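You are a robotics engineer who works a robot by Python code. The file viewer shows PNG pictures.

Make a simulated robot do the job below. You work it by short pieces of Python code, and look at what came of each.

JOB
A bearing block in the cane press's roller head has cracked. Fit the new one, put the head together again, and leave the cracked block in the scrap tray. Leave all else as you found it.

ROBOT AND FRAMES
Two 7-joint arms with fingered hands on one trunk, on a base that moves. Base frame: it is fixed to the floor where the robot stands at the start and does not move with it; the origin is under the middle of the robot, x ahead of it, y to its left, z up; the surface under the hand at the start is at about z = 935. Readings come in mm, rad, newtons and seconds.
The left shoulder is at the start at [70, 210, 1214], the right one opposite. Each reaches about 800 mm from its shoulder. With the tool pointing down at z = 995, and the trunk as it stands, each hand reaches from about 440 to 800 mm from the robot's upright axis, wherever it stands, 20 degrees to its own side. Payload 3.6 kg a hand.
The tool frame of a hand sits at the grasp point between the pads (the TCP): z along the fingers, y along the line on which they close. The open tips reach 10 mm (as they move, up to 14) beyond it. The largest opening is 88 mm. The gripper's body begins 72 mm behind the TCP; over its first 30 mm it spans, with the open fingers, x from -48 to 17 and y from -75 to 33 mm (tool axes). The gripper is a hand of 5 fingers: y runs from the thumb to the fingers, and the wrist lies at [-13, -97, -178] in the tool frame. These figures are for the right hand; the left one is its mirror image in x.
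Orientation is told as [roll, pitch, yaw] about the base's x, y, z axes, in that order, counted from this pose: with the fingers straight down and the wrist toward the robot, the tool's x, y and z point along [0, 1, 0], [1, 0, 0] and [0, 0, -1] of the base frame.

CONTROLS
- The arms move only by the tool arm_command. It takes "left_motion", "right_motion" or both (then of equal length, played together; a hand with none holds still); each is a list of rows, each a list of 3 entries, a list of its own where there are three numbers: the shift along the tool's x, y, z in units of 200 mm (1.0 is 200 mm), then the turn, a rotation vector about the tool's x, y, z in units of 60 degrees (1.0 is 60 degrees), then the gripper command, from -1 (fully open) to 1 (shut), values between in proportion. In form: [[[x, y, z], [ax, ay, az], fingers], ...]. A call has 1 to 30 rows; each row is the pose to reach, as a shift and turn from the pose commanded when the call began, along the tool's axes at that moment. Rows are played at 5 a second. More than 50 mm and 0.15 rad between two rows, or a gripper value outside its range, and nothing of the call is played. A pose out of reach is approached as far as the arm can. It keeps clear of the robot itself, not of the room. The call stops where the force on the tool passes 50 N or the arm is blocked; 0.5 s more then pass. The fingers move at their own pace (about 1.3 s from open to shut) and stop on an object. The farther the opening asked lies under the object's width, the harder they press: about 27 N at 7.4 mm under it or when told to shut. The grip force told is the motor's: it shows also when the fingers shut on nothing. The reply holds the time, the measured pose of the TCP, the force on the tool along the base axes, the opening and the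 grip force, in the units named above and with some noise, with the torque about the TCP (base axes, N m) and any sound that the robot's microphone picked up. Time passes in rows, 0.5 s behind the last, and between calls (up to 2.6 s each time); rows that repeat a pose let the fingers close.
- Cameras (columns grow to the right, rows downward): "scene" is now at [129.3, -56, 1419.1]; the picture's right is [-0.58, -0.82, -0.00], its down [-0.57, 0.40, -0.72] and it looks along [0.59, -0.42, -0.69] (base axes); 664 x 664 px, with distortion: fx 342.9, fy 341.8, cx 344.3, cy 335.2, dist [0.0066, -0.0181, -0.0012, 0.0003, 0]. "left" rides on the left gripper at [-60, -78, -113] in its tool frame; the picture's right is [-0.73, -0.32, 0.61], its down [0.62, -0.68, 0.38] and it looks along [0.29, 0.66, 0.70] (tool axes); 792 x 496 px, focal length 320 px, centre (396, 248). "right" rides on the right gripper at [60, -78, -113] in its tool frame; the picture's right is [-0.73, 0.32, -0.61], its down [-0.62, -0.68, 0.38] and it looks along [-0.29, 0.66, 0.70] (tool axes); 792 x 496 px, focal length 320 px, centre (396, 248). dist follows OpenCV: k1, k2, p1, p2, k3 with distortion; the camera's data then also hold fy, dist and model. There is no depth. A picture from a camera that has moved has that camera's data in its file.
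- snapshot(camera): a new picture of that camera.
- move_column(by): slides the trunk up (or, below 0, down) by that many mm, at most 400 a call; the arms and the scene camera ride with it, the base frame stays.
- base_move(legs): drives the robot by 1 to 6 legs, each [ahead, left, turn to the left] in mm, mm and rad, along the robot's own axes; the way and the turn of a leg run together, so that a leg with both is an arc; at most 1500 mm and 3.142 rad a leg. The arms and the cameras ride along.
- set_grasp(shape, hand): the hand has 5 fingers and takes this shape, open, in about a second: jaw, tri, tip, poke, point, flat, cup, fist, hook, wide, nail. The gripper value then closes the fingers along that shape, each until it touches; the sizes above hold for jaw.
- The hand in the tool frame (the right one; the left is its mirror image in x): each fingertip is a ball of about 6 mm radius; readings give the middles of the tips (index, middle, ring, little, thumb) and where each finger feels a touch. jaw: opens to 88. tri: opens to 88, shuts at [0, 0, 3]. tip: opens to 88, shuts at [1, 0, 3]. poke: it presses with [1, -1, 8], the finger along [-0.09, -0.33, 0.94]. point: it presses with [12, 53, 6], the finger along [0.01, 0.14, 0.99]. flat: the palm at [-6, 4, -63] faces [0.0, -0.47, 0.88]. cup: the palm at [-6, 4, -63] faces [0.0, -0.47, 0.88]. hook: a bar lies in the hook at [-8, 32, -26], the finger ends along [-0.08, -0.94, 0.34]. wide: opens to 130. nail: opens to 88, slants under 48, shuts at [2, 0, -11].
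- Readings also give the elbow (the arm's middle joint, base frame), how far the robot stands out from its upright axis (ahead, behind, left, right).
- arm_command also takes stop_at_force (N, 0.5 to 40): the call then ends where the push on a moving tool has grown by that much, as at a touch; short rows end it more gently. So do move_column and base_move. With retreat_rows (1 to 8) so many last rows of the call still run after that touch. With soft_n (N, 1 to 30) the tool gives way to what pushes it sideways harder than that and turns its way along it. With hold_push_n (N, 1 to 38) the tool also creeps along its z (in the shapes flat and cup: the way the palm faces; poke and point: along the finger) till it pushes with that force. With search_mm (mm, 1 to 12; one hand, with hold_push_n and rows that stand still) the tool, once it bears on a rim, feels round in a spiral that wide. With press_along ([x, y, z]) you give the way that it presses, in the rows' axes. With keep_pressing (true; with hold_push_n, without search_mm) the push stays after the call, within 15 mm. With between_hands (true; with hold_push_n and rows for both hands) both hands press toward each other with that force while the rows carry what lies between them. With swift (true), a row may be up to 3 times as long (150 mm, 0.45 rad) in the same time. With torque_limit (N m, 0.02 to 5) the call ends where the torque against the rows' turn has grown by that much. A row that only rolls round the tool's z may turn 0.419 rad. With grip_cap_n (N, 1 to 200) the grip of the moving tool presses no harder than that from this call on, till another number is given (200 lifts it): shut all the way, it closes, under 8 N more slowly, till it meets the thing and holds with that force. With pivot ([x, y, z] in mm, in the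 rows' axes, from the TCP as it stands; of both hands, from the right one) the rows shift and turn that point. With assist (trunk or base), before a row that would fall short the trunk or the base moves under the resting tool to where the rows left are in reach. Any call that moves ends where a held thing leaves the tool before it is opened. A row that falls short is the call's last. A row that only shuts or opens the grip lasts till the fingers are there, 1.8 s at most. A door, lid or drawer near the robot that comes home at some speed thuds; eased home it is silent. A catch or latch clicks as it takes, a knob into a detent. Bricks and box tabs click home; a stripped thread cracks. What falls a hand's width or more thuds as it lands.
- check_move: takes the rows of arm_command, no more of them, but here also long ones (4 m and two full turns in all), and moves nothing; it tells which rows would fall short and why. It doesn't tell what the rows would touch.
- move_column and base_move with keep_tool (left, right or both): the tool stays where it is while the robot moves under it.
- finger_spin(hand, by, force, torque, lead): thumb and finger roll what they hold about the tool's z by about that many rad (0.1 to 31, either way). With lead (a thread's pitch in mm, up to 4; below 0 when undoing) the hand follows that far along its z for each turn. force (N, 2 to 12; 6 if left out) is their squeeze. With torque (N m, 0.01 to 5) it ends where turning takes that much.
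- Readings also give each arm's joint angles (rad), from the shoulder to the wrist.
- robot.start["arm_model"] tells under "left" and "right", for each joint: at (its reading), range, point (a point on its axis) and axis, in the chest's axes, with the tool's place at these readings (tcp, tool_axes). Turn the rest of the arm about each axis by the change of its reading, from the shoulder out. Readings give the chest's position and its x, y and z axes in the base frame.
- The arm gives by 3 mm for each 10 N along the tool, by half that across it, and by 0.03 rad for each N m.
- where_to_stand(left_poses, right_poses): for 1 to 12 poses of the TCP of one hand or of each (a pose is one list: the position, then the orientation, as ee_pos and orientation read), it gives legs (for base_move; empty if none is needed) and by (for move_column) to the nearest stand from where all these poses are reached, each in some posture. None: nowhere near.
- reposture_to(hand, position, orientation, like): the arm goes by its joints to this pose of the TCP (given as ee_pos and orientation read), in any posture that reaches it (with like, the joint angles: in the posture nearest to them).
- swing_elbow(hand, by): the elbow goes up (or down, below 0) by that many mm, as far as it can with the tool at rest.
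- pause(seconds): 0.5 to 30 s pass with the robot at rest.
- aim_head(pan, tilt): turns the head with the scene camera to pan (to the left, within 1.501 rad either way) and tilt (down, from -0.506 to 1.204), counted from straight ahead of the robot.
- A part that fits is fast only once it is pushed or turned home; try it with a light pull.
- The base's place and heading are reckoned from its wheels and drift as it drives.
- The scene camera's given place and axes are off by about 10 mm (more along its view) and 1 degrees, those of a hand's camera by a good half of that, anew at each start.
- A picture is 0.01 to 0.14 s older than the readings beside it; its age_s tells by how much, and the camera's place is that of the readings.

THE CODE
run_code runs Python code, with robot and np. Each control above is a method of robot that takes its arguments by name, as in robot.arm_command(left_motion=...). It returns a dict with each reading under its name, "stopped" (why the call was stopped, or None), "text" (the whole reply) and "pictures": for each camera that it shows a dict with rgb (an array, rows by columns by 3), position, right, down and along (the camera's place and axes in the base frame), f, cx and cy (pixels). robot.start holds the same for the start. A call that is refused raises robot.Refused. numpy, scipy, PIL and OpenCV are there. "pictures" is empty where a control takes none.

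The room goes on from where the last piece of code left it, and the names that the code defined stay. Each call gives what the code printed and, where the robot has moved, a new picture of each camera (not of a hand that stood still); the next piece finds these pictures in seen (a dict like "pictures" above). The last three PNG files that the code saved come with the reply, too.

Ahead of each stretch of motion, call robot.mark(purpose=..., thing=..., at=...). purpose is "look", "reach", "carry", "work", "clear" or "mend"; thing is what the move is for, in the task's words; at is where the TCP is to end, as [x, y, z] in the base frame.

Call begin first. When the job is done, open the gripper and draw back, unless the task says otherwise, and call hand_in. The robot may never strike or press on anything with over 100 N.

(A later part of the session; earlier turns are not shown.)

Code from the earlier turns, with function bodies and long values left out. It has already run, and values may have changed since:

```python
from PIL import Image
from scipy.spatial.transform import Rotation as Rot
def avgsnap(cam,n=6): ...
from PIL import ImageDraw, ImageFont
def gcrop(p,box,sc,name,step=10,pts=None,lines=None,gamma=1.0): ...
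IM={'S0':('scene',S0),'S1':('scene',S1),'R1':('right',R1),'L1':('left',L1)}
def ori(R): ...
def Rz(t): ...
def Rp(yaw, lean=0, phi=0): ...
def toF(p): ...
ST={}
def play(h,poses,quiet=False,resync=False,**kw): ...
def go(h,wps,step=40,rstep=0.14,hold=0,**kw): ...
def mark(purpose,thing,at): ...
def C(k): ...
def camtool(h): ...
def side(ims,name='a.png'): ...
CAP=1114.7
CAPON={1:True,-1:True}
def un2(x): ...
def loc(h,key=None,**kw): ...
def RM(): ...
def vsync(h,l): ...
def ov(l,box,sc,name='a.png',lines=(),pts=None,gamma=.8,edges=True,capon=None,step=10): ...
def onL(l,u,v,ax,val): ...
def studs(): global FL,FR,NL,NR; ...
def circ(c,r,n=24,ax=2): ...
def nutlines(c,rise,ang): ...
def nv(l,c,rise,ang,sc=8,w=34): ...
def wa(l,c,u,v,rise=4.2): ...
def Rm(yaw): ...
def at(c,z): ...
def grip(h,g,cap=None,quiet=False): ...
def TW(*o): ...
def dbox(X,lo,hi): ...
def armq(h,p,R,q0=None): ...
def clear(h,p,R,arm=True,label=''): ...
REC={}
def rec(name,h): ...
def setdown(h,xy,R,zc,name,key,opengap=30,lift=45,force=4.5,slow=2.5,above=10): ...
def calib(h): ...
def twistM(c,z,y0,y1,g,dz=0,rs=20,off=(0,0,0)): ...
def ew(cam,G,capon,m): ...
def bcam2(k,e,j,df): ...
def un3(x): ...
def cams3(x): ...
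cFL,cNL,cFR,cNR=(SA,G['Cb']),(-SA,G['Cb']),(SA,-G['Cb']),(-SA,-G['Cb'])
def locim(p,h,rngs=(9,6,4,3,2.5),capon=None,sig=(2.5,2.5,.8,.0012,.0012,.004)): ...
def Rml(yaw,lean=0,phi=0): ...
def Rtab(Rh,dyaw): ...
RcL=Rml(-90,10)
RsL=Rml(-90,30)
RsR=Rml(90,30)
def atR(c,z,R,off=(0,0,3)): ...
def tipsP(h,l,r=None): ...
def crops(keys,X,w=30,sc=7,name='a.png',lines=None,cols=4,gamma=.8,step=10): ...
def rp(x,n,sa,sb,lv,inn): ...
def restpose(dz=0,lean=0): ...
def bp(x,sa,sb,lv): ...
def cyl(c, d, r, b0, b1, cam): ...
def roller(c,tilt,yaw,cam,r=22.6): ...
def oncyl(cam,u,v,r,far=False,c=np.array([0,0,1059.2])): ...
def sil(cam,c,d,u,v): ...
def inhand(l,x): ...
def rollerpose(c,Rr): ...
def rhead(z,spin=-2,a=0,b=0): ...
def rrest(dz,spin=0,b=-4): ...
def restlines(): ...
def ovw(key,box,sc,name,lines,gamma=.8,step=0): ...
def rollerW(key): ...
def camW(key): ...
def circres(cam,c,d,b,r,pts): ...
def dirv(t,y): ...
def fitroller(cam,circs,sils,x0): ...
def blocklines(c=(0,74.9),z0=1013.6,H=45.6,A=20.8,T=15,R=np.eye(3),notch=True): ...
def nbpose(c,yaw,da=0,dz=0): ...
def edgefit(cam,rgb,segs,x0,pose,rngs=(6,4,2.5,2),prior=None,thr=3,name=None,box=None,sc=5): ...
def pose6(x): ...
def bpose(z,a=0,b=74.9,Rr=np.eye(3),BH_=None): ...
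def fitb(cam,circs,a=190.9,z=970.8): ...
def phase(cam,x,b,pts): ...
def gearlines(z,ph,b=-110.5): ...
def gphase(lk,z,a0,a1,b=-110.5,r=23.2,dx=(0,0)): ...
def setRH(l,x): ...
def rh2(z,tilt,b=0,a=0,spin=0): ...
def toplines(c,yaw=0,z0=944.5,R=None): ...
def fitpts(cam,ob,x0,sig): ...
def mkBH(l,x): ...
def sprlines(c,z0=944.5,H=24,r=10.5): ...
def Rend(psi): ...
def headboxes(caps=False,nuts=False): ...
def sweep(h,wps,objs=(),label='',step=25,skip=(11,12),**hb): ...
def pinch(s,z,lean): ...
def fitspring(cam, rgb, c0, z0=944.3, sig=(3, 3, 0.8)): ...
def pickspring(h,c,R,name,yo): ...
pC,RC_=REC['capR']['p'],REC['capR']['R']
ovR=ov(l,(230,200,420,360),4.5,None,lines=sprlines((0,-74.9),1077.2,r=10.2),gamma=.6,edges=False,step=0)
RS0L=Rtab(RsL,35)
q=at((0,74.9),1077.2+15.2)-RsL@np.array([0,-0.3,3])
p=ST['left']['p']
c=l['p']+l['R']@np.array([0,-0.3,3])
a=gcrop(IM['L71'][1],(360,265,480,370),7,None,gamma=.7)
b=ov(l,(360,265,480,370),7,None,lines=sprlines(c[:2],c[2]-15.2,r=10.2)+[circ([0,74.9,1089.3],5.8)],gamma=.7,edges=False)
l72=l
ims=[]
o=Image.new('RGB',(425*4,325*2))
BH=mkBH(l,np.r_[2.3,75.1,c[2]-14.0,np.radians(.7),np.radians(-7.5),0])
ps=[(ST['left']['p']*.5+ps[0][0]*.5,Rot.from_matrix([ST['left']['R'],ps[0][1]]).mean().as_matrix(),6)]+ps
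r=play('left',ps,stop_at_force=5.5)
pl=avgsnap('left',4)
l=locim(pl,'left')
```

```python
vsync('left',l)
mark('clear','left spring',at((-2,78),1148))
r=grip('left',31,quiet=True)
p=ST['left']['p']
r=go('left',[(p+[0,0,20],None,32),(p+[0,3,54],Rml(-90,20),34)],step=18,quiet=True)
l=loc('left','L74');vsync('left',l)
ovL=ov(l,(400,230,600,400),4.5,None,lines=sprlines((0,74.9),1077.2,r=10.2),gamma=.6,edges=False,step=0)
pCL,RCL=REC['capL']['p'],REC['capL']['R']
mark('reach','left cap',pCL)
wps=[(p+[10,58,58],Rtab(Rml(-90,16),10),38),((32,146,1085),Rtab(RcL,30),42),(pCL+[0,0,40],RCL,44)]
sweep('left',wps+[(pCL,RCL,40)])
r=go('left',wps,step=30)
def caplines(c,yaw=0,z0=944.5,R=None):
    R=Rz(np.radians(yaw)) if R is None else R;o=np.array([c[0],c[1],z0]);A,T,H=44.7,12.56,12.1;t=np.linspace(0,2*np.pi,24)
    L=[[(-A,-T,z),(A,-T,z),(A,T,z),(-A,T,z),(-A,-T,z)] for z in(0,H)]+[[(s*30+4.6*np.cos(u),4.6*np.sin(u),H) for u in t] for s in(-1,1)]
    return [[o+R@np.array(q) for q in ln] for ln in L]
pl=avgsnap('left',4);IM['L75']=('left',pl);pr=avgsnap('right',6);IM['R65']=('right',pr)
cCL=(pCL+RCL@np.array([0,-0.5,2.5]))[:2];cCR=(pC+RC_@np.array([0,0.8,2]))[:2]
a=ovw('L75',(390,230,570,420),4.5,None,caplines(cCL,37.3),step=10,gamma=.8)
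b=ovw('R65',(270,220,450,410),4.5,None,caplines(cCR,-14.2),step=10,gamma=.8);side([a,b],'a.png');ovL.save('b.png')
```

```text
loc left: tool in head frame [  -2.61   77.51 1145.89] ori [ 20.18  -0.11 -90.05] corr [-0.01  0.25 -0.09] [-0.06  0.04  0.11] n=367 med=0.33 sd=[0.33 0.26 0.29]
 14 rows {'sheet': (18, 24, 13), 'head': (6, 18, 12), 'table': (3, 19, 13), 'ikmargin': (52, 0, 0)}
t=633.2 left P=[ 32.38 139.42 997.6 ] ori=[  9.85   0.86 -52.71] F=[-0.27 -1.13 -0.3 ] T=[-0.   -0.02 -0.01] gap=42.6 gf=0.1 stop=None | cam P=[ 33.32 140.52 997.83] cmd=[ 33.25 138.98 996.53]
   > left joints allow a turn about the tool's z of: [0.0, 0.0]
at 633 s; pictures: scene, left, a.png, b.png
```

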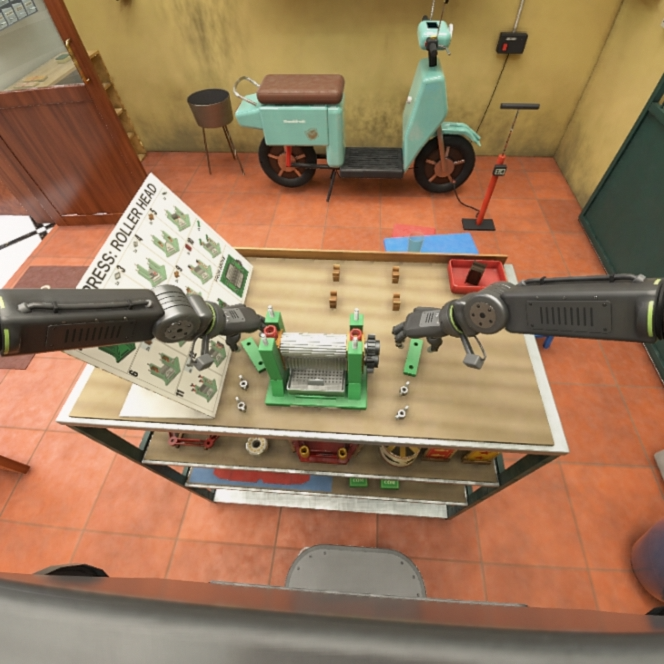

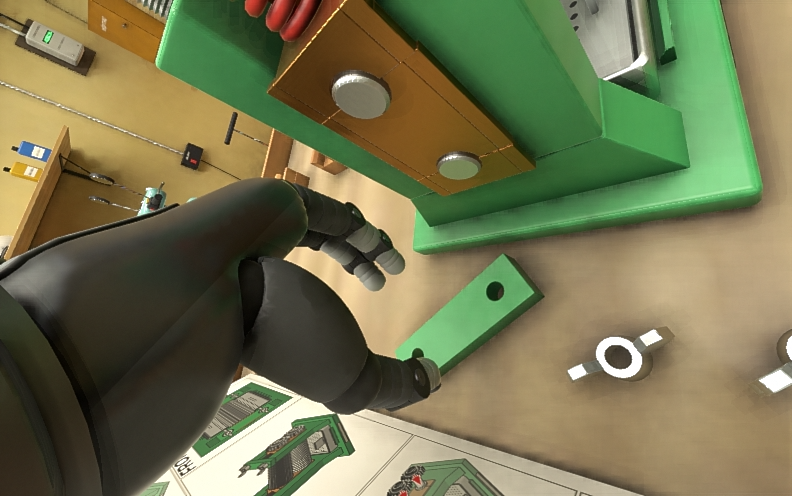

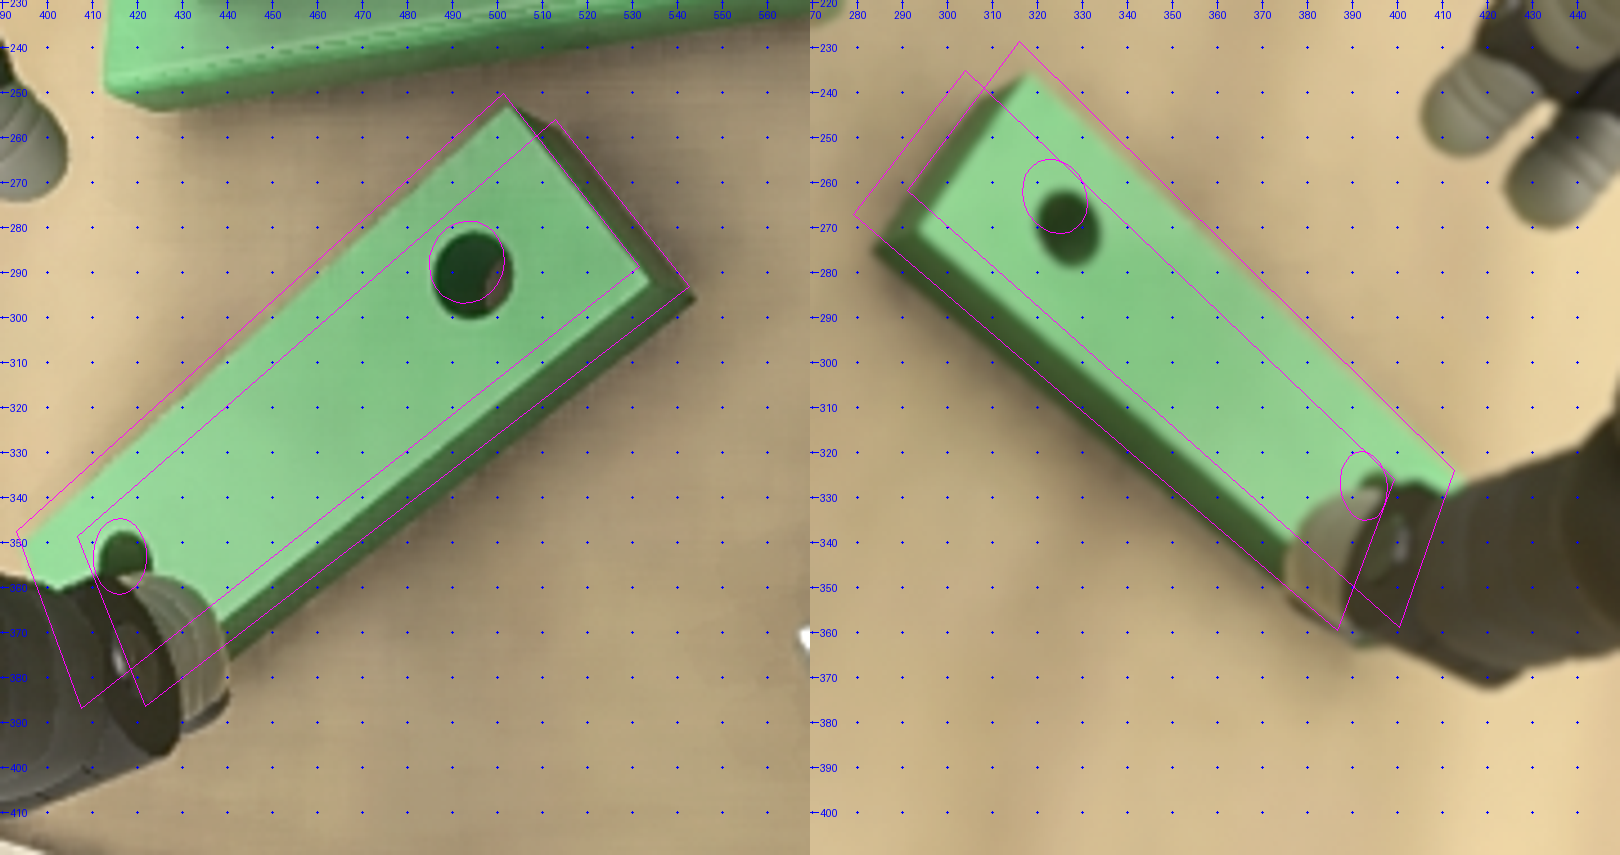

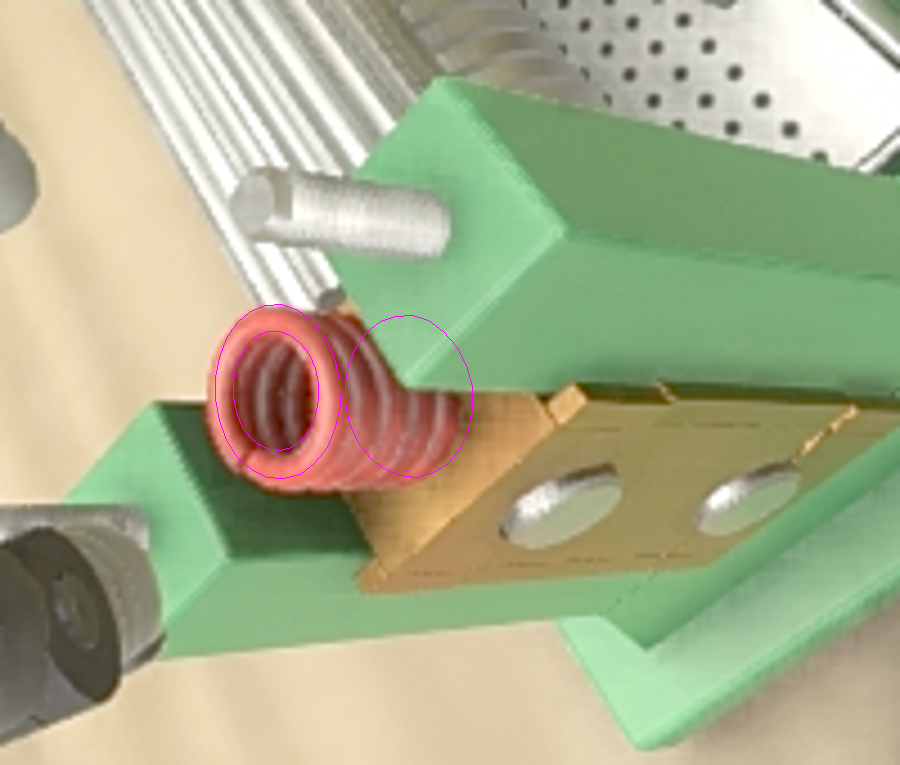

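```python
CA_,CT_,CH_=44.7,12.56,12.1
obL=[((-CA_,-CT_,CH_),(502.5,253)),((-CA_,CT_,CH_),(534,292)),((-CA_,CT_,0),(544,296)),((-30,0,CH_),(494.3,290.5)),((CA_,-CT_,CH_),(395,349.5)),((30,0,CH_),(417.3,355.7))]
obR=[((-CA_,CT_,CH_),(318.3,235.3)),((-CA_,-CT_,CH_),(293.3,270.7)),((-CA_,-CT_,0),(283,275)),((-30,0,CH_),(326.7,270)),((CA_,CT_,CH_),(415.5,337)),((30,0,CH_),(396.5,341.5))]
xCL=fitpts(camW('L75'),obL,[*cCL,944.3,0,0,np.radians(37)],[5,5,1,.002,.002,.2]);xCR=fitpts(camW('R65'),obR,[*cCR,944.3,0,0,np.radians(-14)],[5,5,1,.002,.002,.2])
def pickcap(h,x,name):
    p_,R_=camtool(h);ST[h]['p']=p_;ST[h]['R']=R_
    R=Rz(x[5])@Rp(90 if h=='right' else -90,10);pg=np.array([x[0],x[1],x[2]+8.2])-R@np.array([0,0,2.6]);mark('reach',name,pg)
    r=go(h,[(pg+[0,0,14],R,44),(pg,R,38)],step=6,stop_at_force=5)
    if r['stopped']: return r
    return grip(h,8,16)
r=pickcap('right',xCR,'right cap')
pr=avgsnap('right',6);IM['R66']=('right',pr)
ovw('R66',(300,200,490,400),5,'a.png',caplines(xCR[:2],np.degrees(xCR[5]),xCR[2]),step=10,gamma=.8)
```

```text
pos [ 32.8  140.9  943.82] rot [-0.    0.01 37.3 ] sd [0.27 0.15 0.43] [0.07 0.07 0.21] res [ 0.4 -0.  -0.7 -0.2  0.4  0.1  0.3 -0.  -0.7  0.4 -0.1 -0.2]
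pos [  45.49 -205.14  946.26] rot [ -0.    -0.03 -16.73] sd [0.28 0.25 0.43] [0.07 0.07 0.23] res [ 1.9  1.6  0.5 -1.1 -1.5 -0.2  0.4  1.9 -0.4 -0.3 -1.9 -1.9]
t=635.9 right P=[  40.45 -204.55  956.5 ] ori=[-9.85  0.29 73.46] F=[-0.4   0.61  0.4 ] T=[-0.02  0.02  0.  ] gap=38.7 gf=0.0 stop=None | cam P=[  42.49 -203.73  956.41] cmd=[  45.06 -205.01  957.02]
   > right joints allow a turn about the tool's z of: [0.0, -1.571]
t=637.3 right P=[  40.54 -204.52  956.5 ] ori=[-9.85  0.17 73.46] F=[-0.54 -0.28  0.2 ] T=[0.01 0.03 0.01] gap=18.0 gf=15.9 stop=None | cam P=[  42.6  -203.59  956.46] cmd=[  45.06 -205.01  957.02]
   > left_mean force: [0.03, -0.18, -0.05]
   > right_mean force: [0.17, 0.36, 0.02]
   > right_touch: [[7.0, 12.6, 4.1], [-6.9, 11.8, 3.1], -, -, [0.0, -14.0, 1.8]]
   > right joints allow a turn about the tool's z of: [0.0, -1.571]
[[6.9, 14.6, 4.0], [-6.0, 15.8, 3.9], [-21.0, -5.5, -50.4], [-30.2, -6.3, -55.2], [0.2, -17.7, 2.2]]
at 637 s; pictures: scene, right, a.png
```

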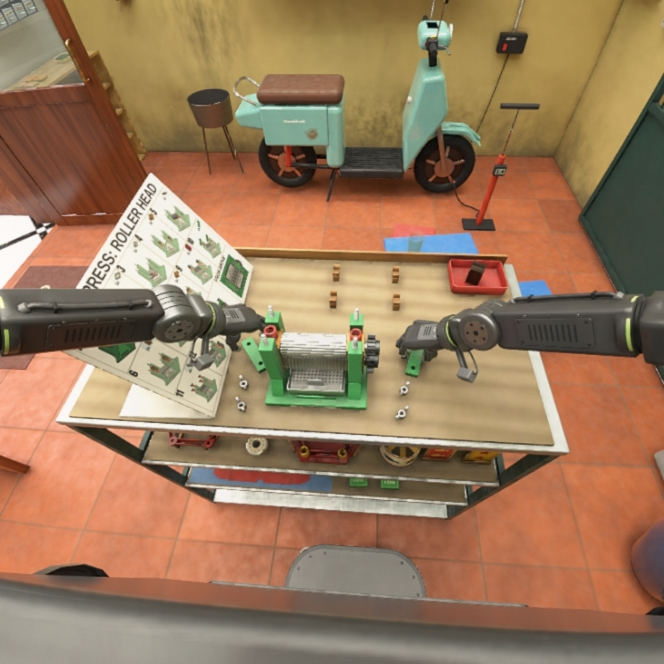

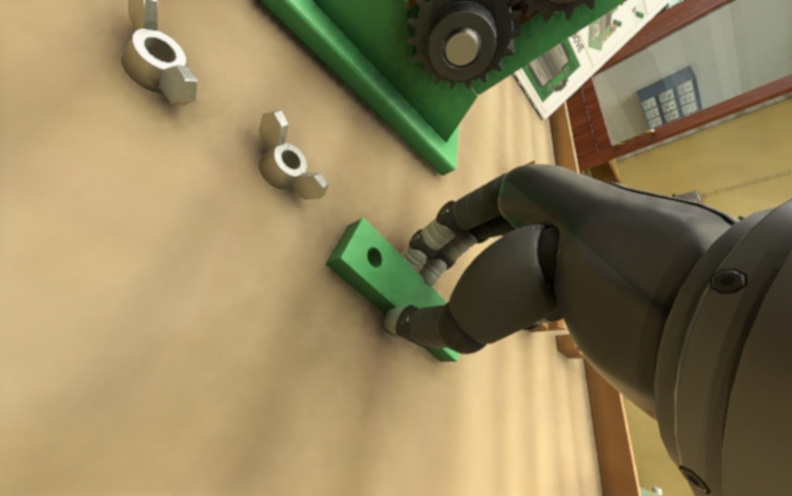

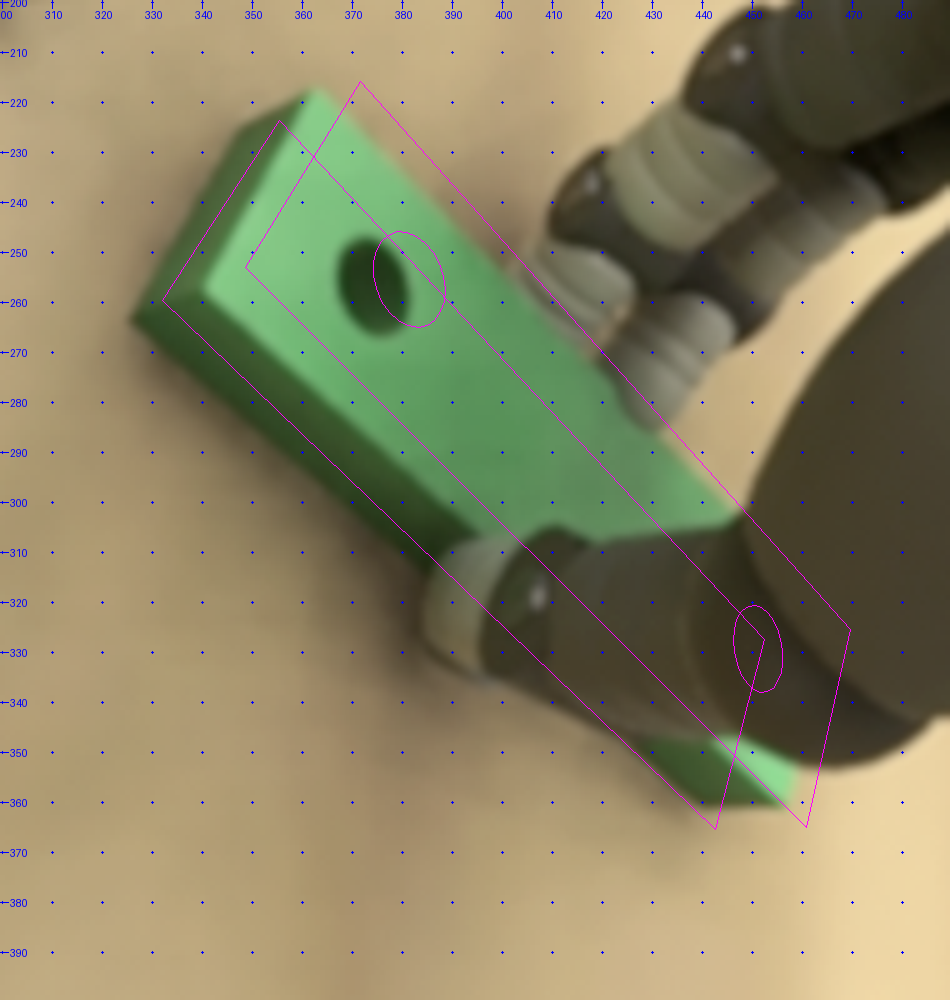

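```python
ob=[((-CA_,CT_,CH_),(363,216.5)),((-CA_,-CT_,CH_),(339.7,257.5)),((-CA_,-CT_,0),(325,263.5)),((-CA_,CT_,0),(347.5,224.5)),((-30,0,CH_),(374.3,256.7)),((CA_,-CT_,CH_),(457,361)),((CA_,-CT_,0),(440,361))]
x=fitpts(camW('R66'),ob,[43,-204,944.3,0,0,np.radians(-16)],[5,5,2,.004,.004,.2])
p,R=camtool('right');print([Rz(x[5]).T@(p+R@np.array(t)-x[:3]) for t in[r['right_fingertips'][i] for i in(0,1,4)]])
```

```text
pos [  43.19 -205.27  944.73] rot [  0.05  -0.02 -13.66] sd [0.32 0.24 0.41] [0.13 0.13 0.22] res [-0.1  0.4  1.1 -0.6 -0.7 -0.1 -0.6  0.3  0.1  0.   0.5 -0.3 -0.5  0.3]
[array([-6.29, 16.37,  6.53]), array([ 6.44, 16.9 ,  8.84]), array([ -1.73, -16.21,   9.6 ])]
at 637 s; pictures: none, as the robot has not moved
```

```python
CH0=dict(p=R.T@(x[:3]-p),R=R.T@Rot.from_rotvec(x[3:]).as_matrix())
def cpose(z,b,a=0,B=None): return bpose(z,a,b,BH_=B or CH0)
mark('carry','right cap',cpose(1102.5,-74.9)[0])
p=ST['right']['p'];q,Rq=cpose(1134.5,-74.9)
r=go('right',[(p+[0,0,40],None,None),((22,-170,1120),Rtab(Rq,-4),None),(q+[2,-30,22],Rq,None),(q+[0,-2,12],Rq,None),(q,Rq,None)],step=28)
print(r['right_fingertips'])
pr=avgsnap('right',6);IM['R67']=('right',pr);l=locim(pr,'right');print(l['p'],np.degrees(ori(l['R'])),l['n'],l['med'],l['sd'][:3])
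c=l['p']+l['R']@CH0['p'];print(c)
ov(l,(280,200,490,400),5,'a.png',lines=caplines(c[:2],z0=c[2],R=l['R']@CH0['R'])+[circ([s*30,-74.9,1128.7],4) for s in(-1,1)],gamma=.8,edges=False)
```

```text
t=641.7 right P=[ -12.24  -77.08 1146.5 ] ori=[-9.85  0.17 87.5 ] F=[ 0.32 -0.01 -2.  ] T=[0.02 0.02 0.03] gap=17.9 gf=16.3 stop=None | cam P=[ -10.53  -76.06 1146.1 ] cmd=[  -8.66  -77.28 1146.22]
   > right_touch: [[5.6, 11.8, 4.0], [-6.6, 13.7, 2.7], -, -, [1.0, -13.9, 1.7]]
   > right joints allow a turn about the tool's z of: [0.0, -1.92]
[[6.9, 14.6, 4.0], [-6.0, 15.8, 3.9], [-20.6, -4.1, -54.6], [-31.8, -4.5, -59.1], [0.0, -17.0, 2.3]]
[  -3.3   -72.72 1146.01] [-9.85  0.23 86.75] 312 0.5088809085063796 [0.35 0.27 0.33]
[  -2.35  -74.21 1134.28]
at 642 s; pictures: scene, right, a.png
```

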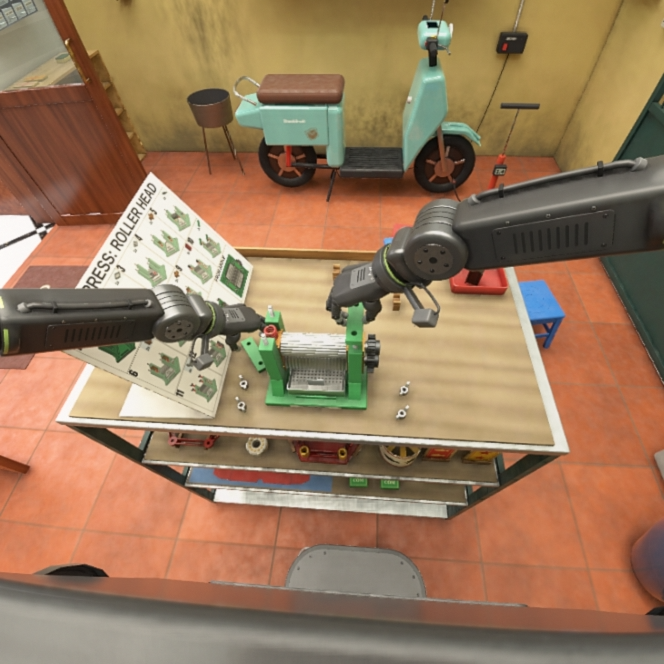

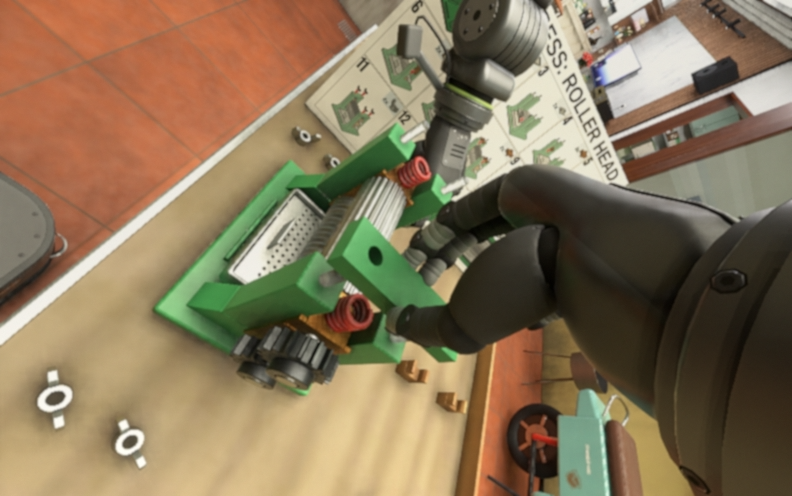

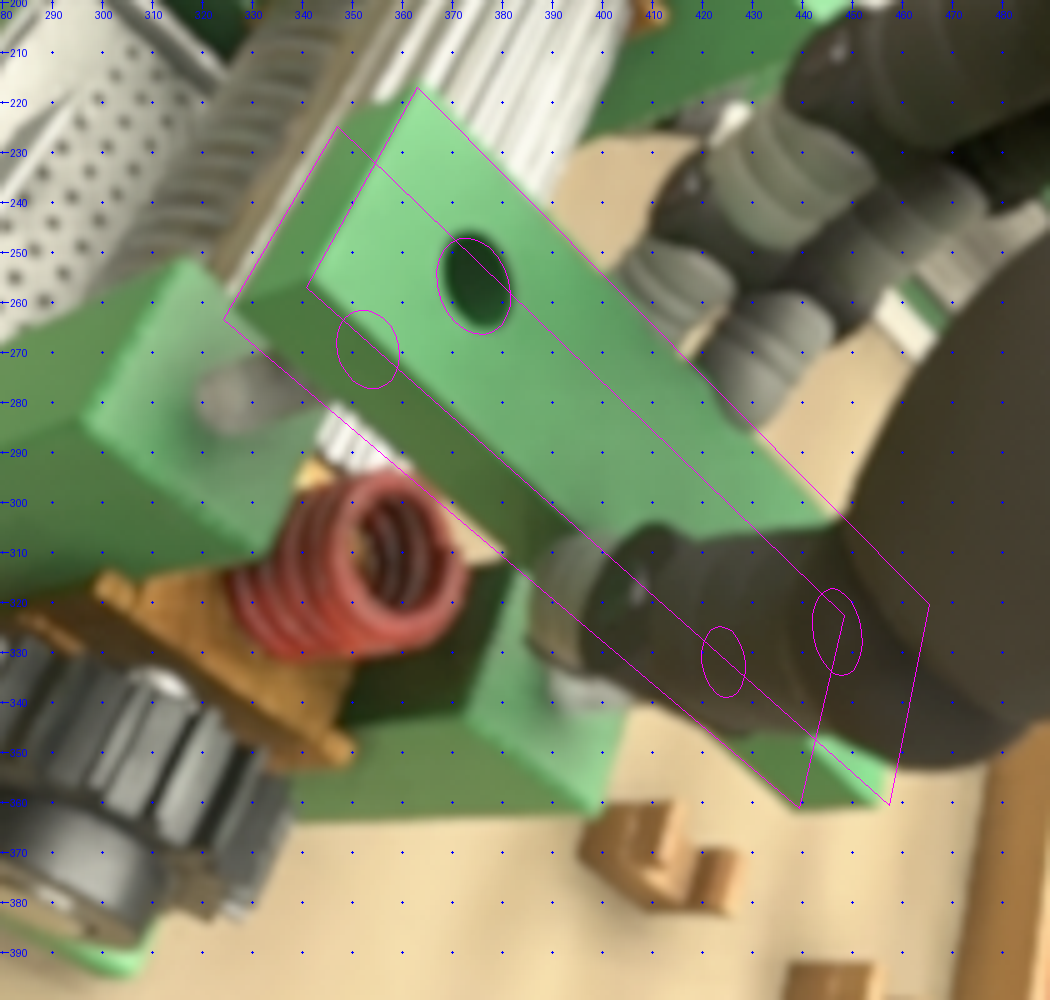

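```python
ob=[((-CA_,CT_,CH_),(364,215)),((-CA_,-CT_,CH_),(340.5,256)),((-CA_,-CT_,0),(325.7,261.7)),((-CA_,CT_,0),(348.5,223)),((-30,0,CH_),(375,255.2)),((CA_,-CT_,CH_),(456,361.3)),((CA_,-CT_,0),(439,361.5))]
x0=np.r_[c,Rot.from_matrix(l['R']@CH0['R']).as_rotvec()]
x=fitpts(l['cam'],ob,x0,[.5,.7,.7,.02,.02,.02])
print(studs())
vsync('right',l);BH=mkBH(l,x)
ps=[(*bpose(z,b=-74.9),8) for z in(1134,1133,1131.5,1130,1128.5,1127,1125.5,1124,1122,1119,1115,1111,1107,1104,1102,1100,1098,1096)]
r=play('right',ps,stop_at_force=5)
print(r['right_fingertips'])
pr=avgsnap('right',6);IM['R68']=('right',pr);l=locim(pr,'right');c=l['p']+l['R']@BH['p'];print(l['p'],c)
ov(l,(280,200,490,400),5,'a.png',lines=caplines((0,-74.9),z0=c[2])+[circ([s*30,-74.9,1128.7],4) for s in(-1,1)],gamma=.8,edges=False,step=0)
```

```text
pos [  -2.52  -73.93 1134.39] rot [ 0.82  0.35 -0.85] sd [0.19 0.22 0.26] [0.5  0.27 0.22] res [ 0.2  0.7  0.8 -0.7 -0.9 -0.1 -0.3  0.4 -0.   0.5  0.6 -0.2 -0.4 -0.1]
None
t=645.6 right P=[  -9.16  -78.21 1115.8 ] ori=[-10.26   1.15  88.47] F=[1.03 0.74 1.1 ] T=[ 0.02  0.01 -0.01] gap=17.3 gf=16.0 stop=stopped in row 17 (right hand): the force on the tool changed by as much as was asked; the commanded pose now lies on the row's line, as far along as the tool got | cam P=[  -9.47  -77.29 1114.96] cmd=[  -9.32  -77.75 1115.38]
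   > right_touch: [[6.9, 11.1, 4.4], [-8.9, 11.8, 4.2], -, -, [-0.8, -13.2, 3.0]]
   > right joints allow a turn about the tool's z of: [0.0, -1.92]
   > stopped in row 17 (right hand): the force on the tool changed by as much as was asked; the commanded pose now lies on the row's line, as far along as the tool got
[[6.9, 14.6, 4.0], [-8.0, 15.6, 3.5], [-22.0, -3.9, -54.9], [-31.8, -4.5, -59.1], [-1.6, -18.6, 2.7]]
[  -0.77  -72.83 1115.14] [   0.09  -74.21 1103.55]
at 646 s; pictures: scene, right, a.png
```

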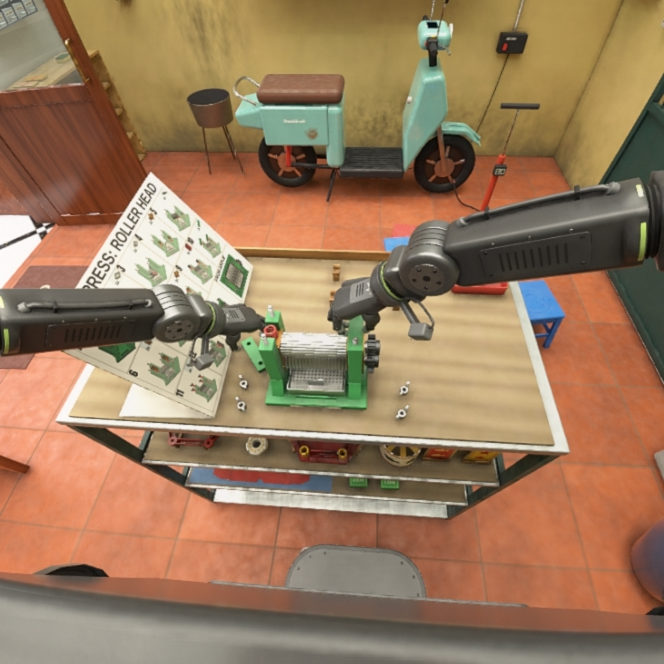

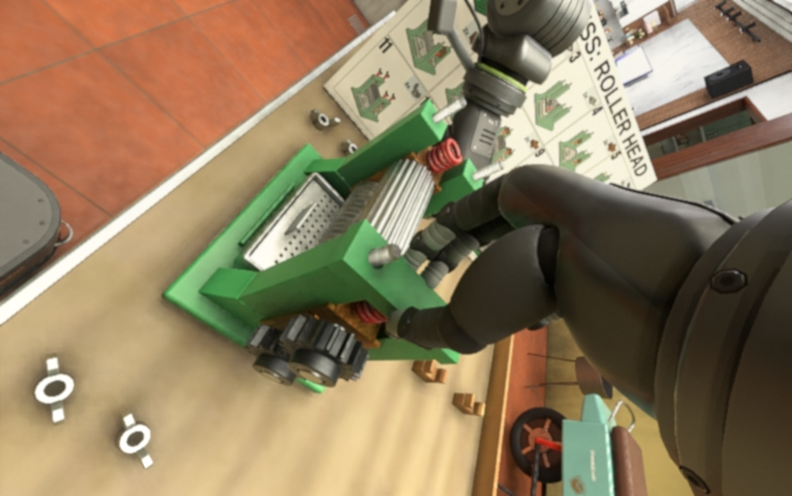

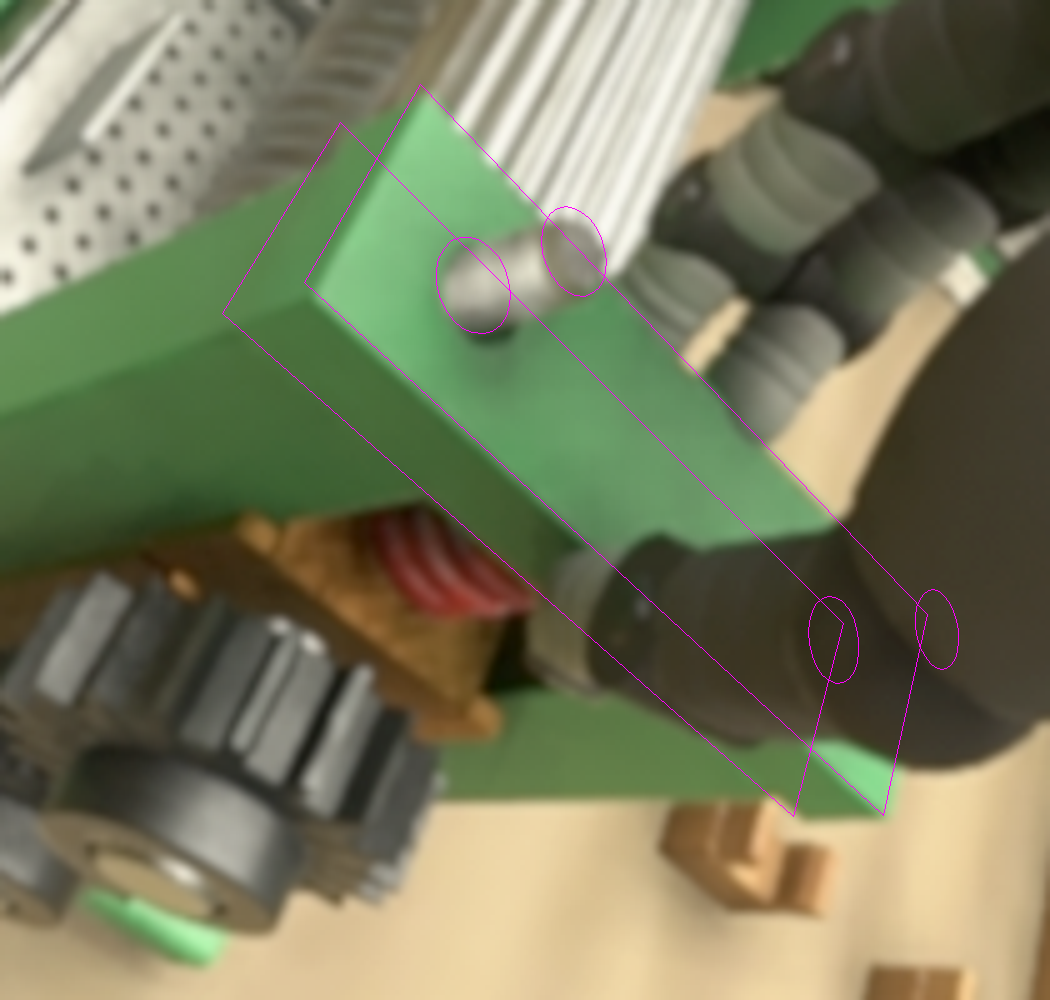

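```python
vsync('right',l)
mark('clear','right cap',at((-1,-78),1160))
r=grip('right',38,quiet=True)
p=ST['right']['p']
r=go('right',[(p+[0,0,20],None,40),(p+[-3,-6,48],None,42)],step=18,quiet=True)
CAPON[-1]=True
pr=avgsnap('right',6);IM['R69']=('right',pr);l=locim(pr,'right');print(l['p'],l['n'],l['med']);vsync('right',l)
ov(l,(200,200,420,400),5,'a.png',gamma=.7,step=0)
print(cNL,cFL,cNR,cFR,CAP)
```

```text
[  -4.93  -79.01 1161.77] 340 0.5050429356179318
(-30.0, np.float64(74.87475790846861)) (30.0, np.float64(74.87475790846861)) (-30.0, np.float64(-74.87475790846861)) (30.0, np.float64(-74.87475790846861)) 1114.7
at 649 s; pictures: scene, right, a.png
```

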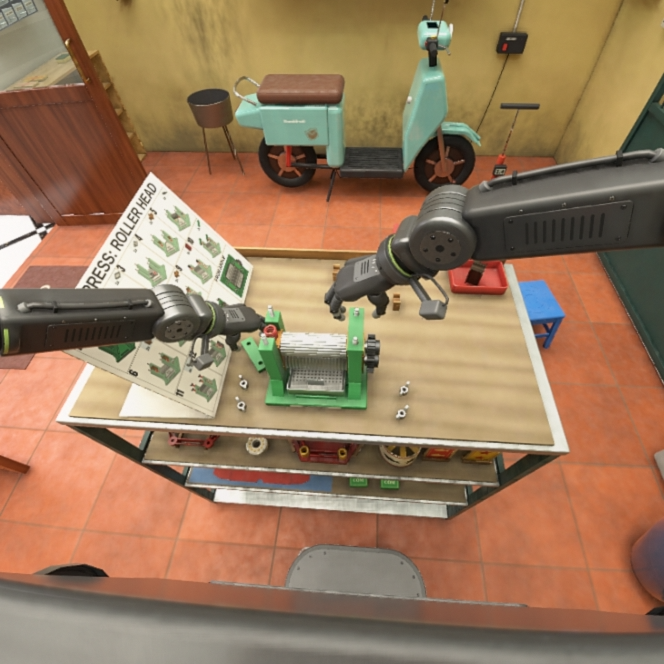

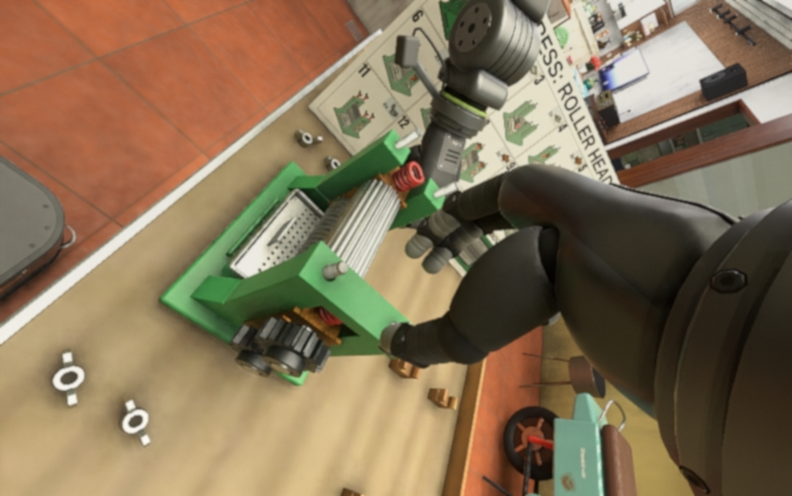

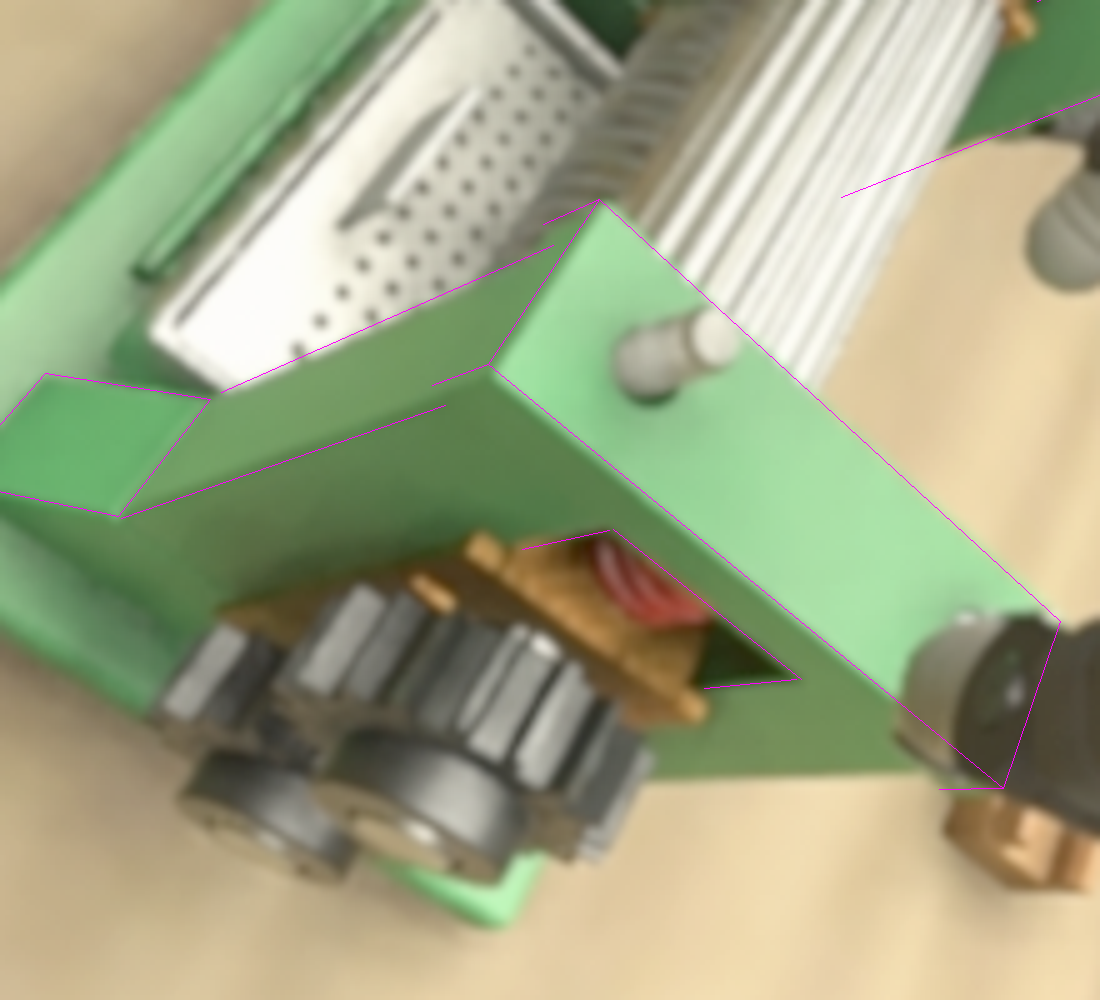

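```python
pN=REC['nutFR']['p']
mark('reach','far right wing nut',pN)
p=ST['right']['p']
r=go('right',[(p+[-8,-55,2],Rp(78,6),42),((-37,-178,1085),Rp(60,1),42),(pN+[0,0,36],Rp(55),42)],step=34)
r=pickcap('left',xCL,'left cap')
pl=avgsnap('left',4);IM['L76']=('left',pl)
ovw('L76',(330,215,520,415),5,'a.png',caplines(xCL[:2],np.degrees(xCL[5]),xCL[2]),step=10,gamma=.8)
p,R=camtool('left');print([Rz(xCL[5]).T@(p+R@np.array(t)-xCL[:3]) for t in[r['left_fingertips'][i] for i in(0,1,4)]])
```

```text
t=651.4 right P=[ -38.77 -180.57  993.4 ] ori=[ 0.06  0.06 55.13] F=[0.01 0.32 0.3 ] T=[-0.03 -0.01 -0.01] gap=40.4 gf=0.0 stop=None | cam P=[ -38.4  -179.76  992.91] cmd=[ -38.81 -178.39  991.72]
   > right joints allow a turn about the tool's z of: [1.047, -0.175]
t=653.9 left P=[ 31.11 139.12 955.1 ] ori=[  9.97   0.06 -52.71] F=[-0.31  0.32  2.8 ] T=[-0.06 -0.04  0.01] gap=37.8 gf=0.1 stop=None | cam P=[ 31.06 139.11 956.  ] cmd=[ 32.44 140.63 954.58]
   > left_touch: [[-10.9, 25.9, 10.4], -, -, -, -]
   > left joints allow a turn about the tool's z of: [0.0, 0.0]
t=655.4 left P=[ 31.49 139.24 955.  ] ori=[  9.97  -0.06 -52.71] F=[ 0.62 -0.64  2.  ] T=[-0.07 -0.04  0.01] gap=21.4 gf=16.4 stop=None | cam P=[ 31.37 139.18 955.93] cmd=[ 32.44 140.63 954.58]
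   > left_mean force: [0.15, -1.17, 2.74]
   > left_touch: [[-8.1, 14.4, 4.2], [8.0, 12.5, 2.3], -, -, [-1.5, -12.5, 1.9]]
   > right_mean force: [0.07, -0.2, 0.14]
   > left joints allow a turn about the tool's z of: [0.0, 0.0]
[[-7.4, 16.9, 3.5], [7.1, 17.5, 2.6], [21.4, -6.4, -52.1], [30.3, -6.1, -56.8], [-1.1, -15.7, 2.0]]
[array([ -8.87, -17.41,   7.4 ]), array([  5.26, -18.  ,  10.78]), array([-2.92, 15.2 ,  9.93])]
at 655 s; pictures: scene, right, left, a.png
```

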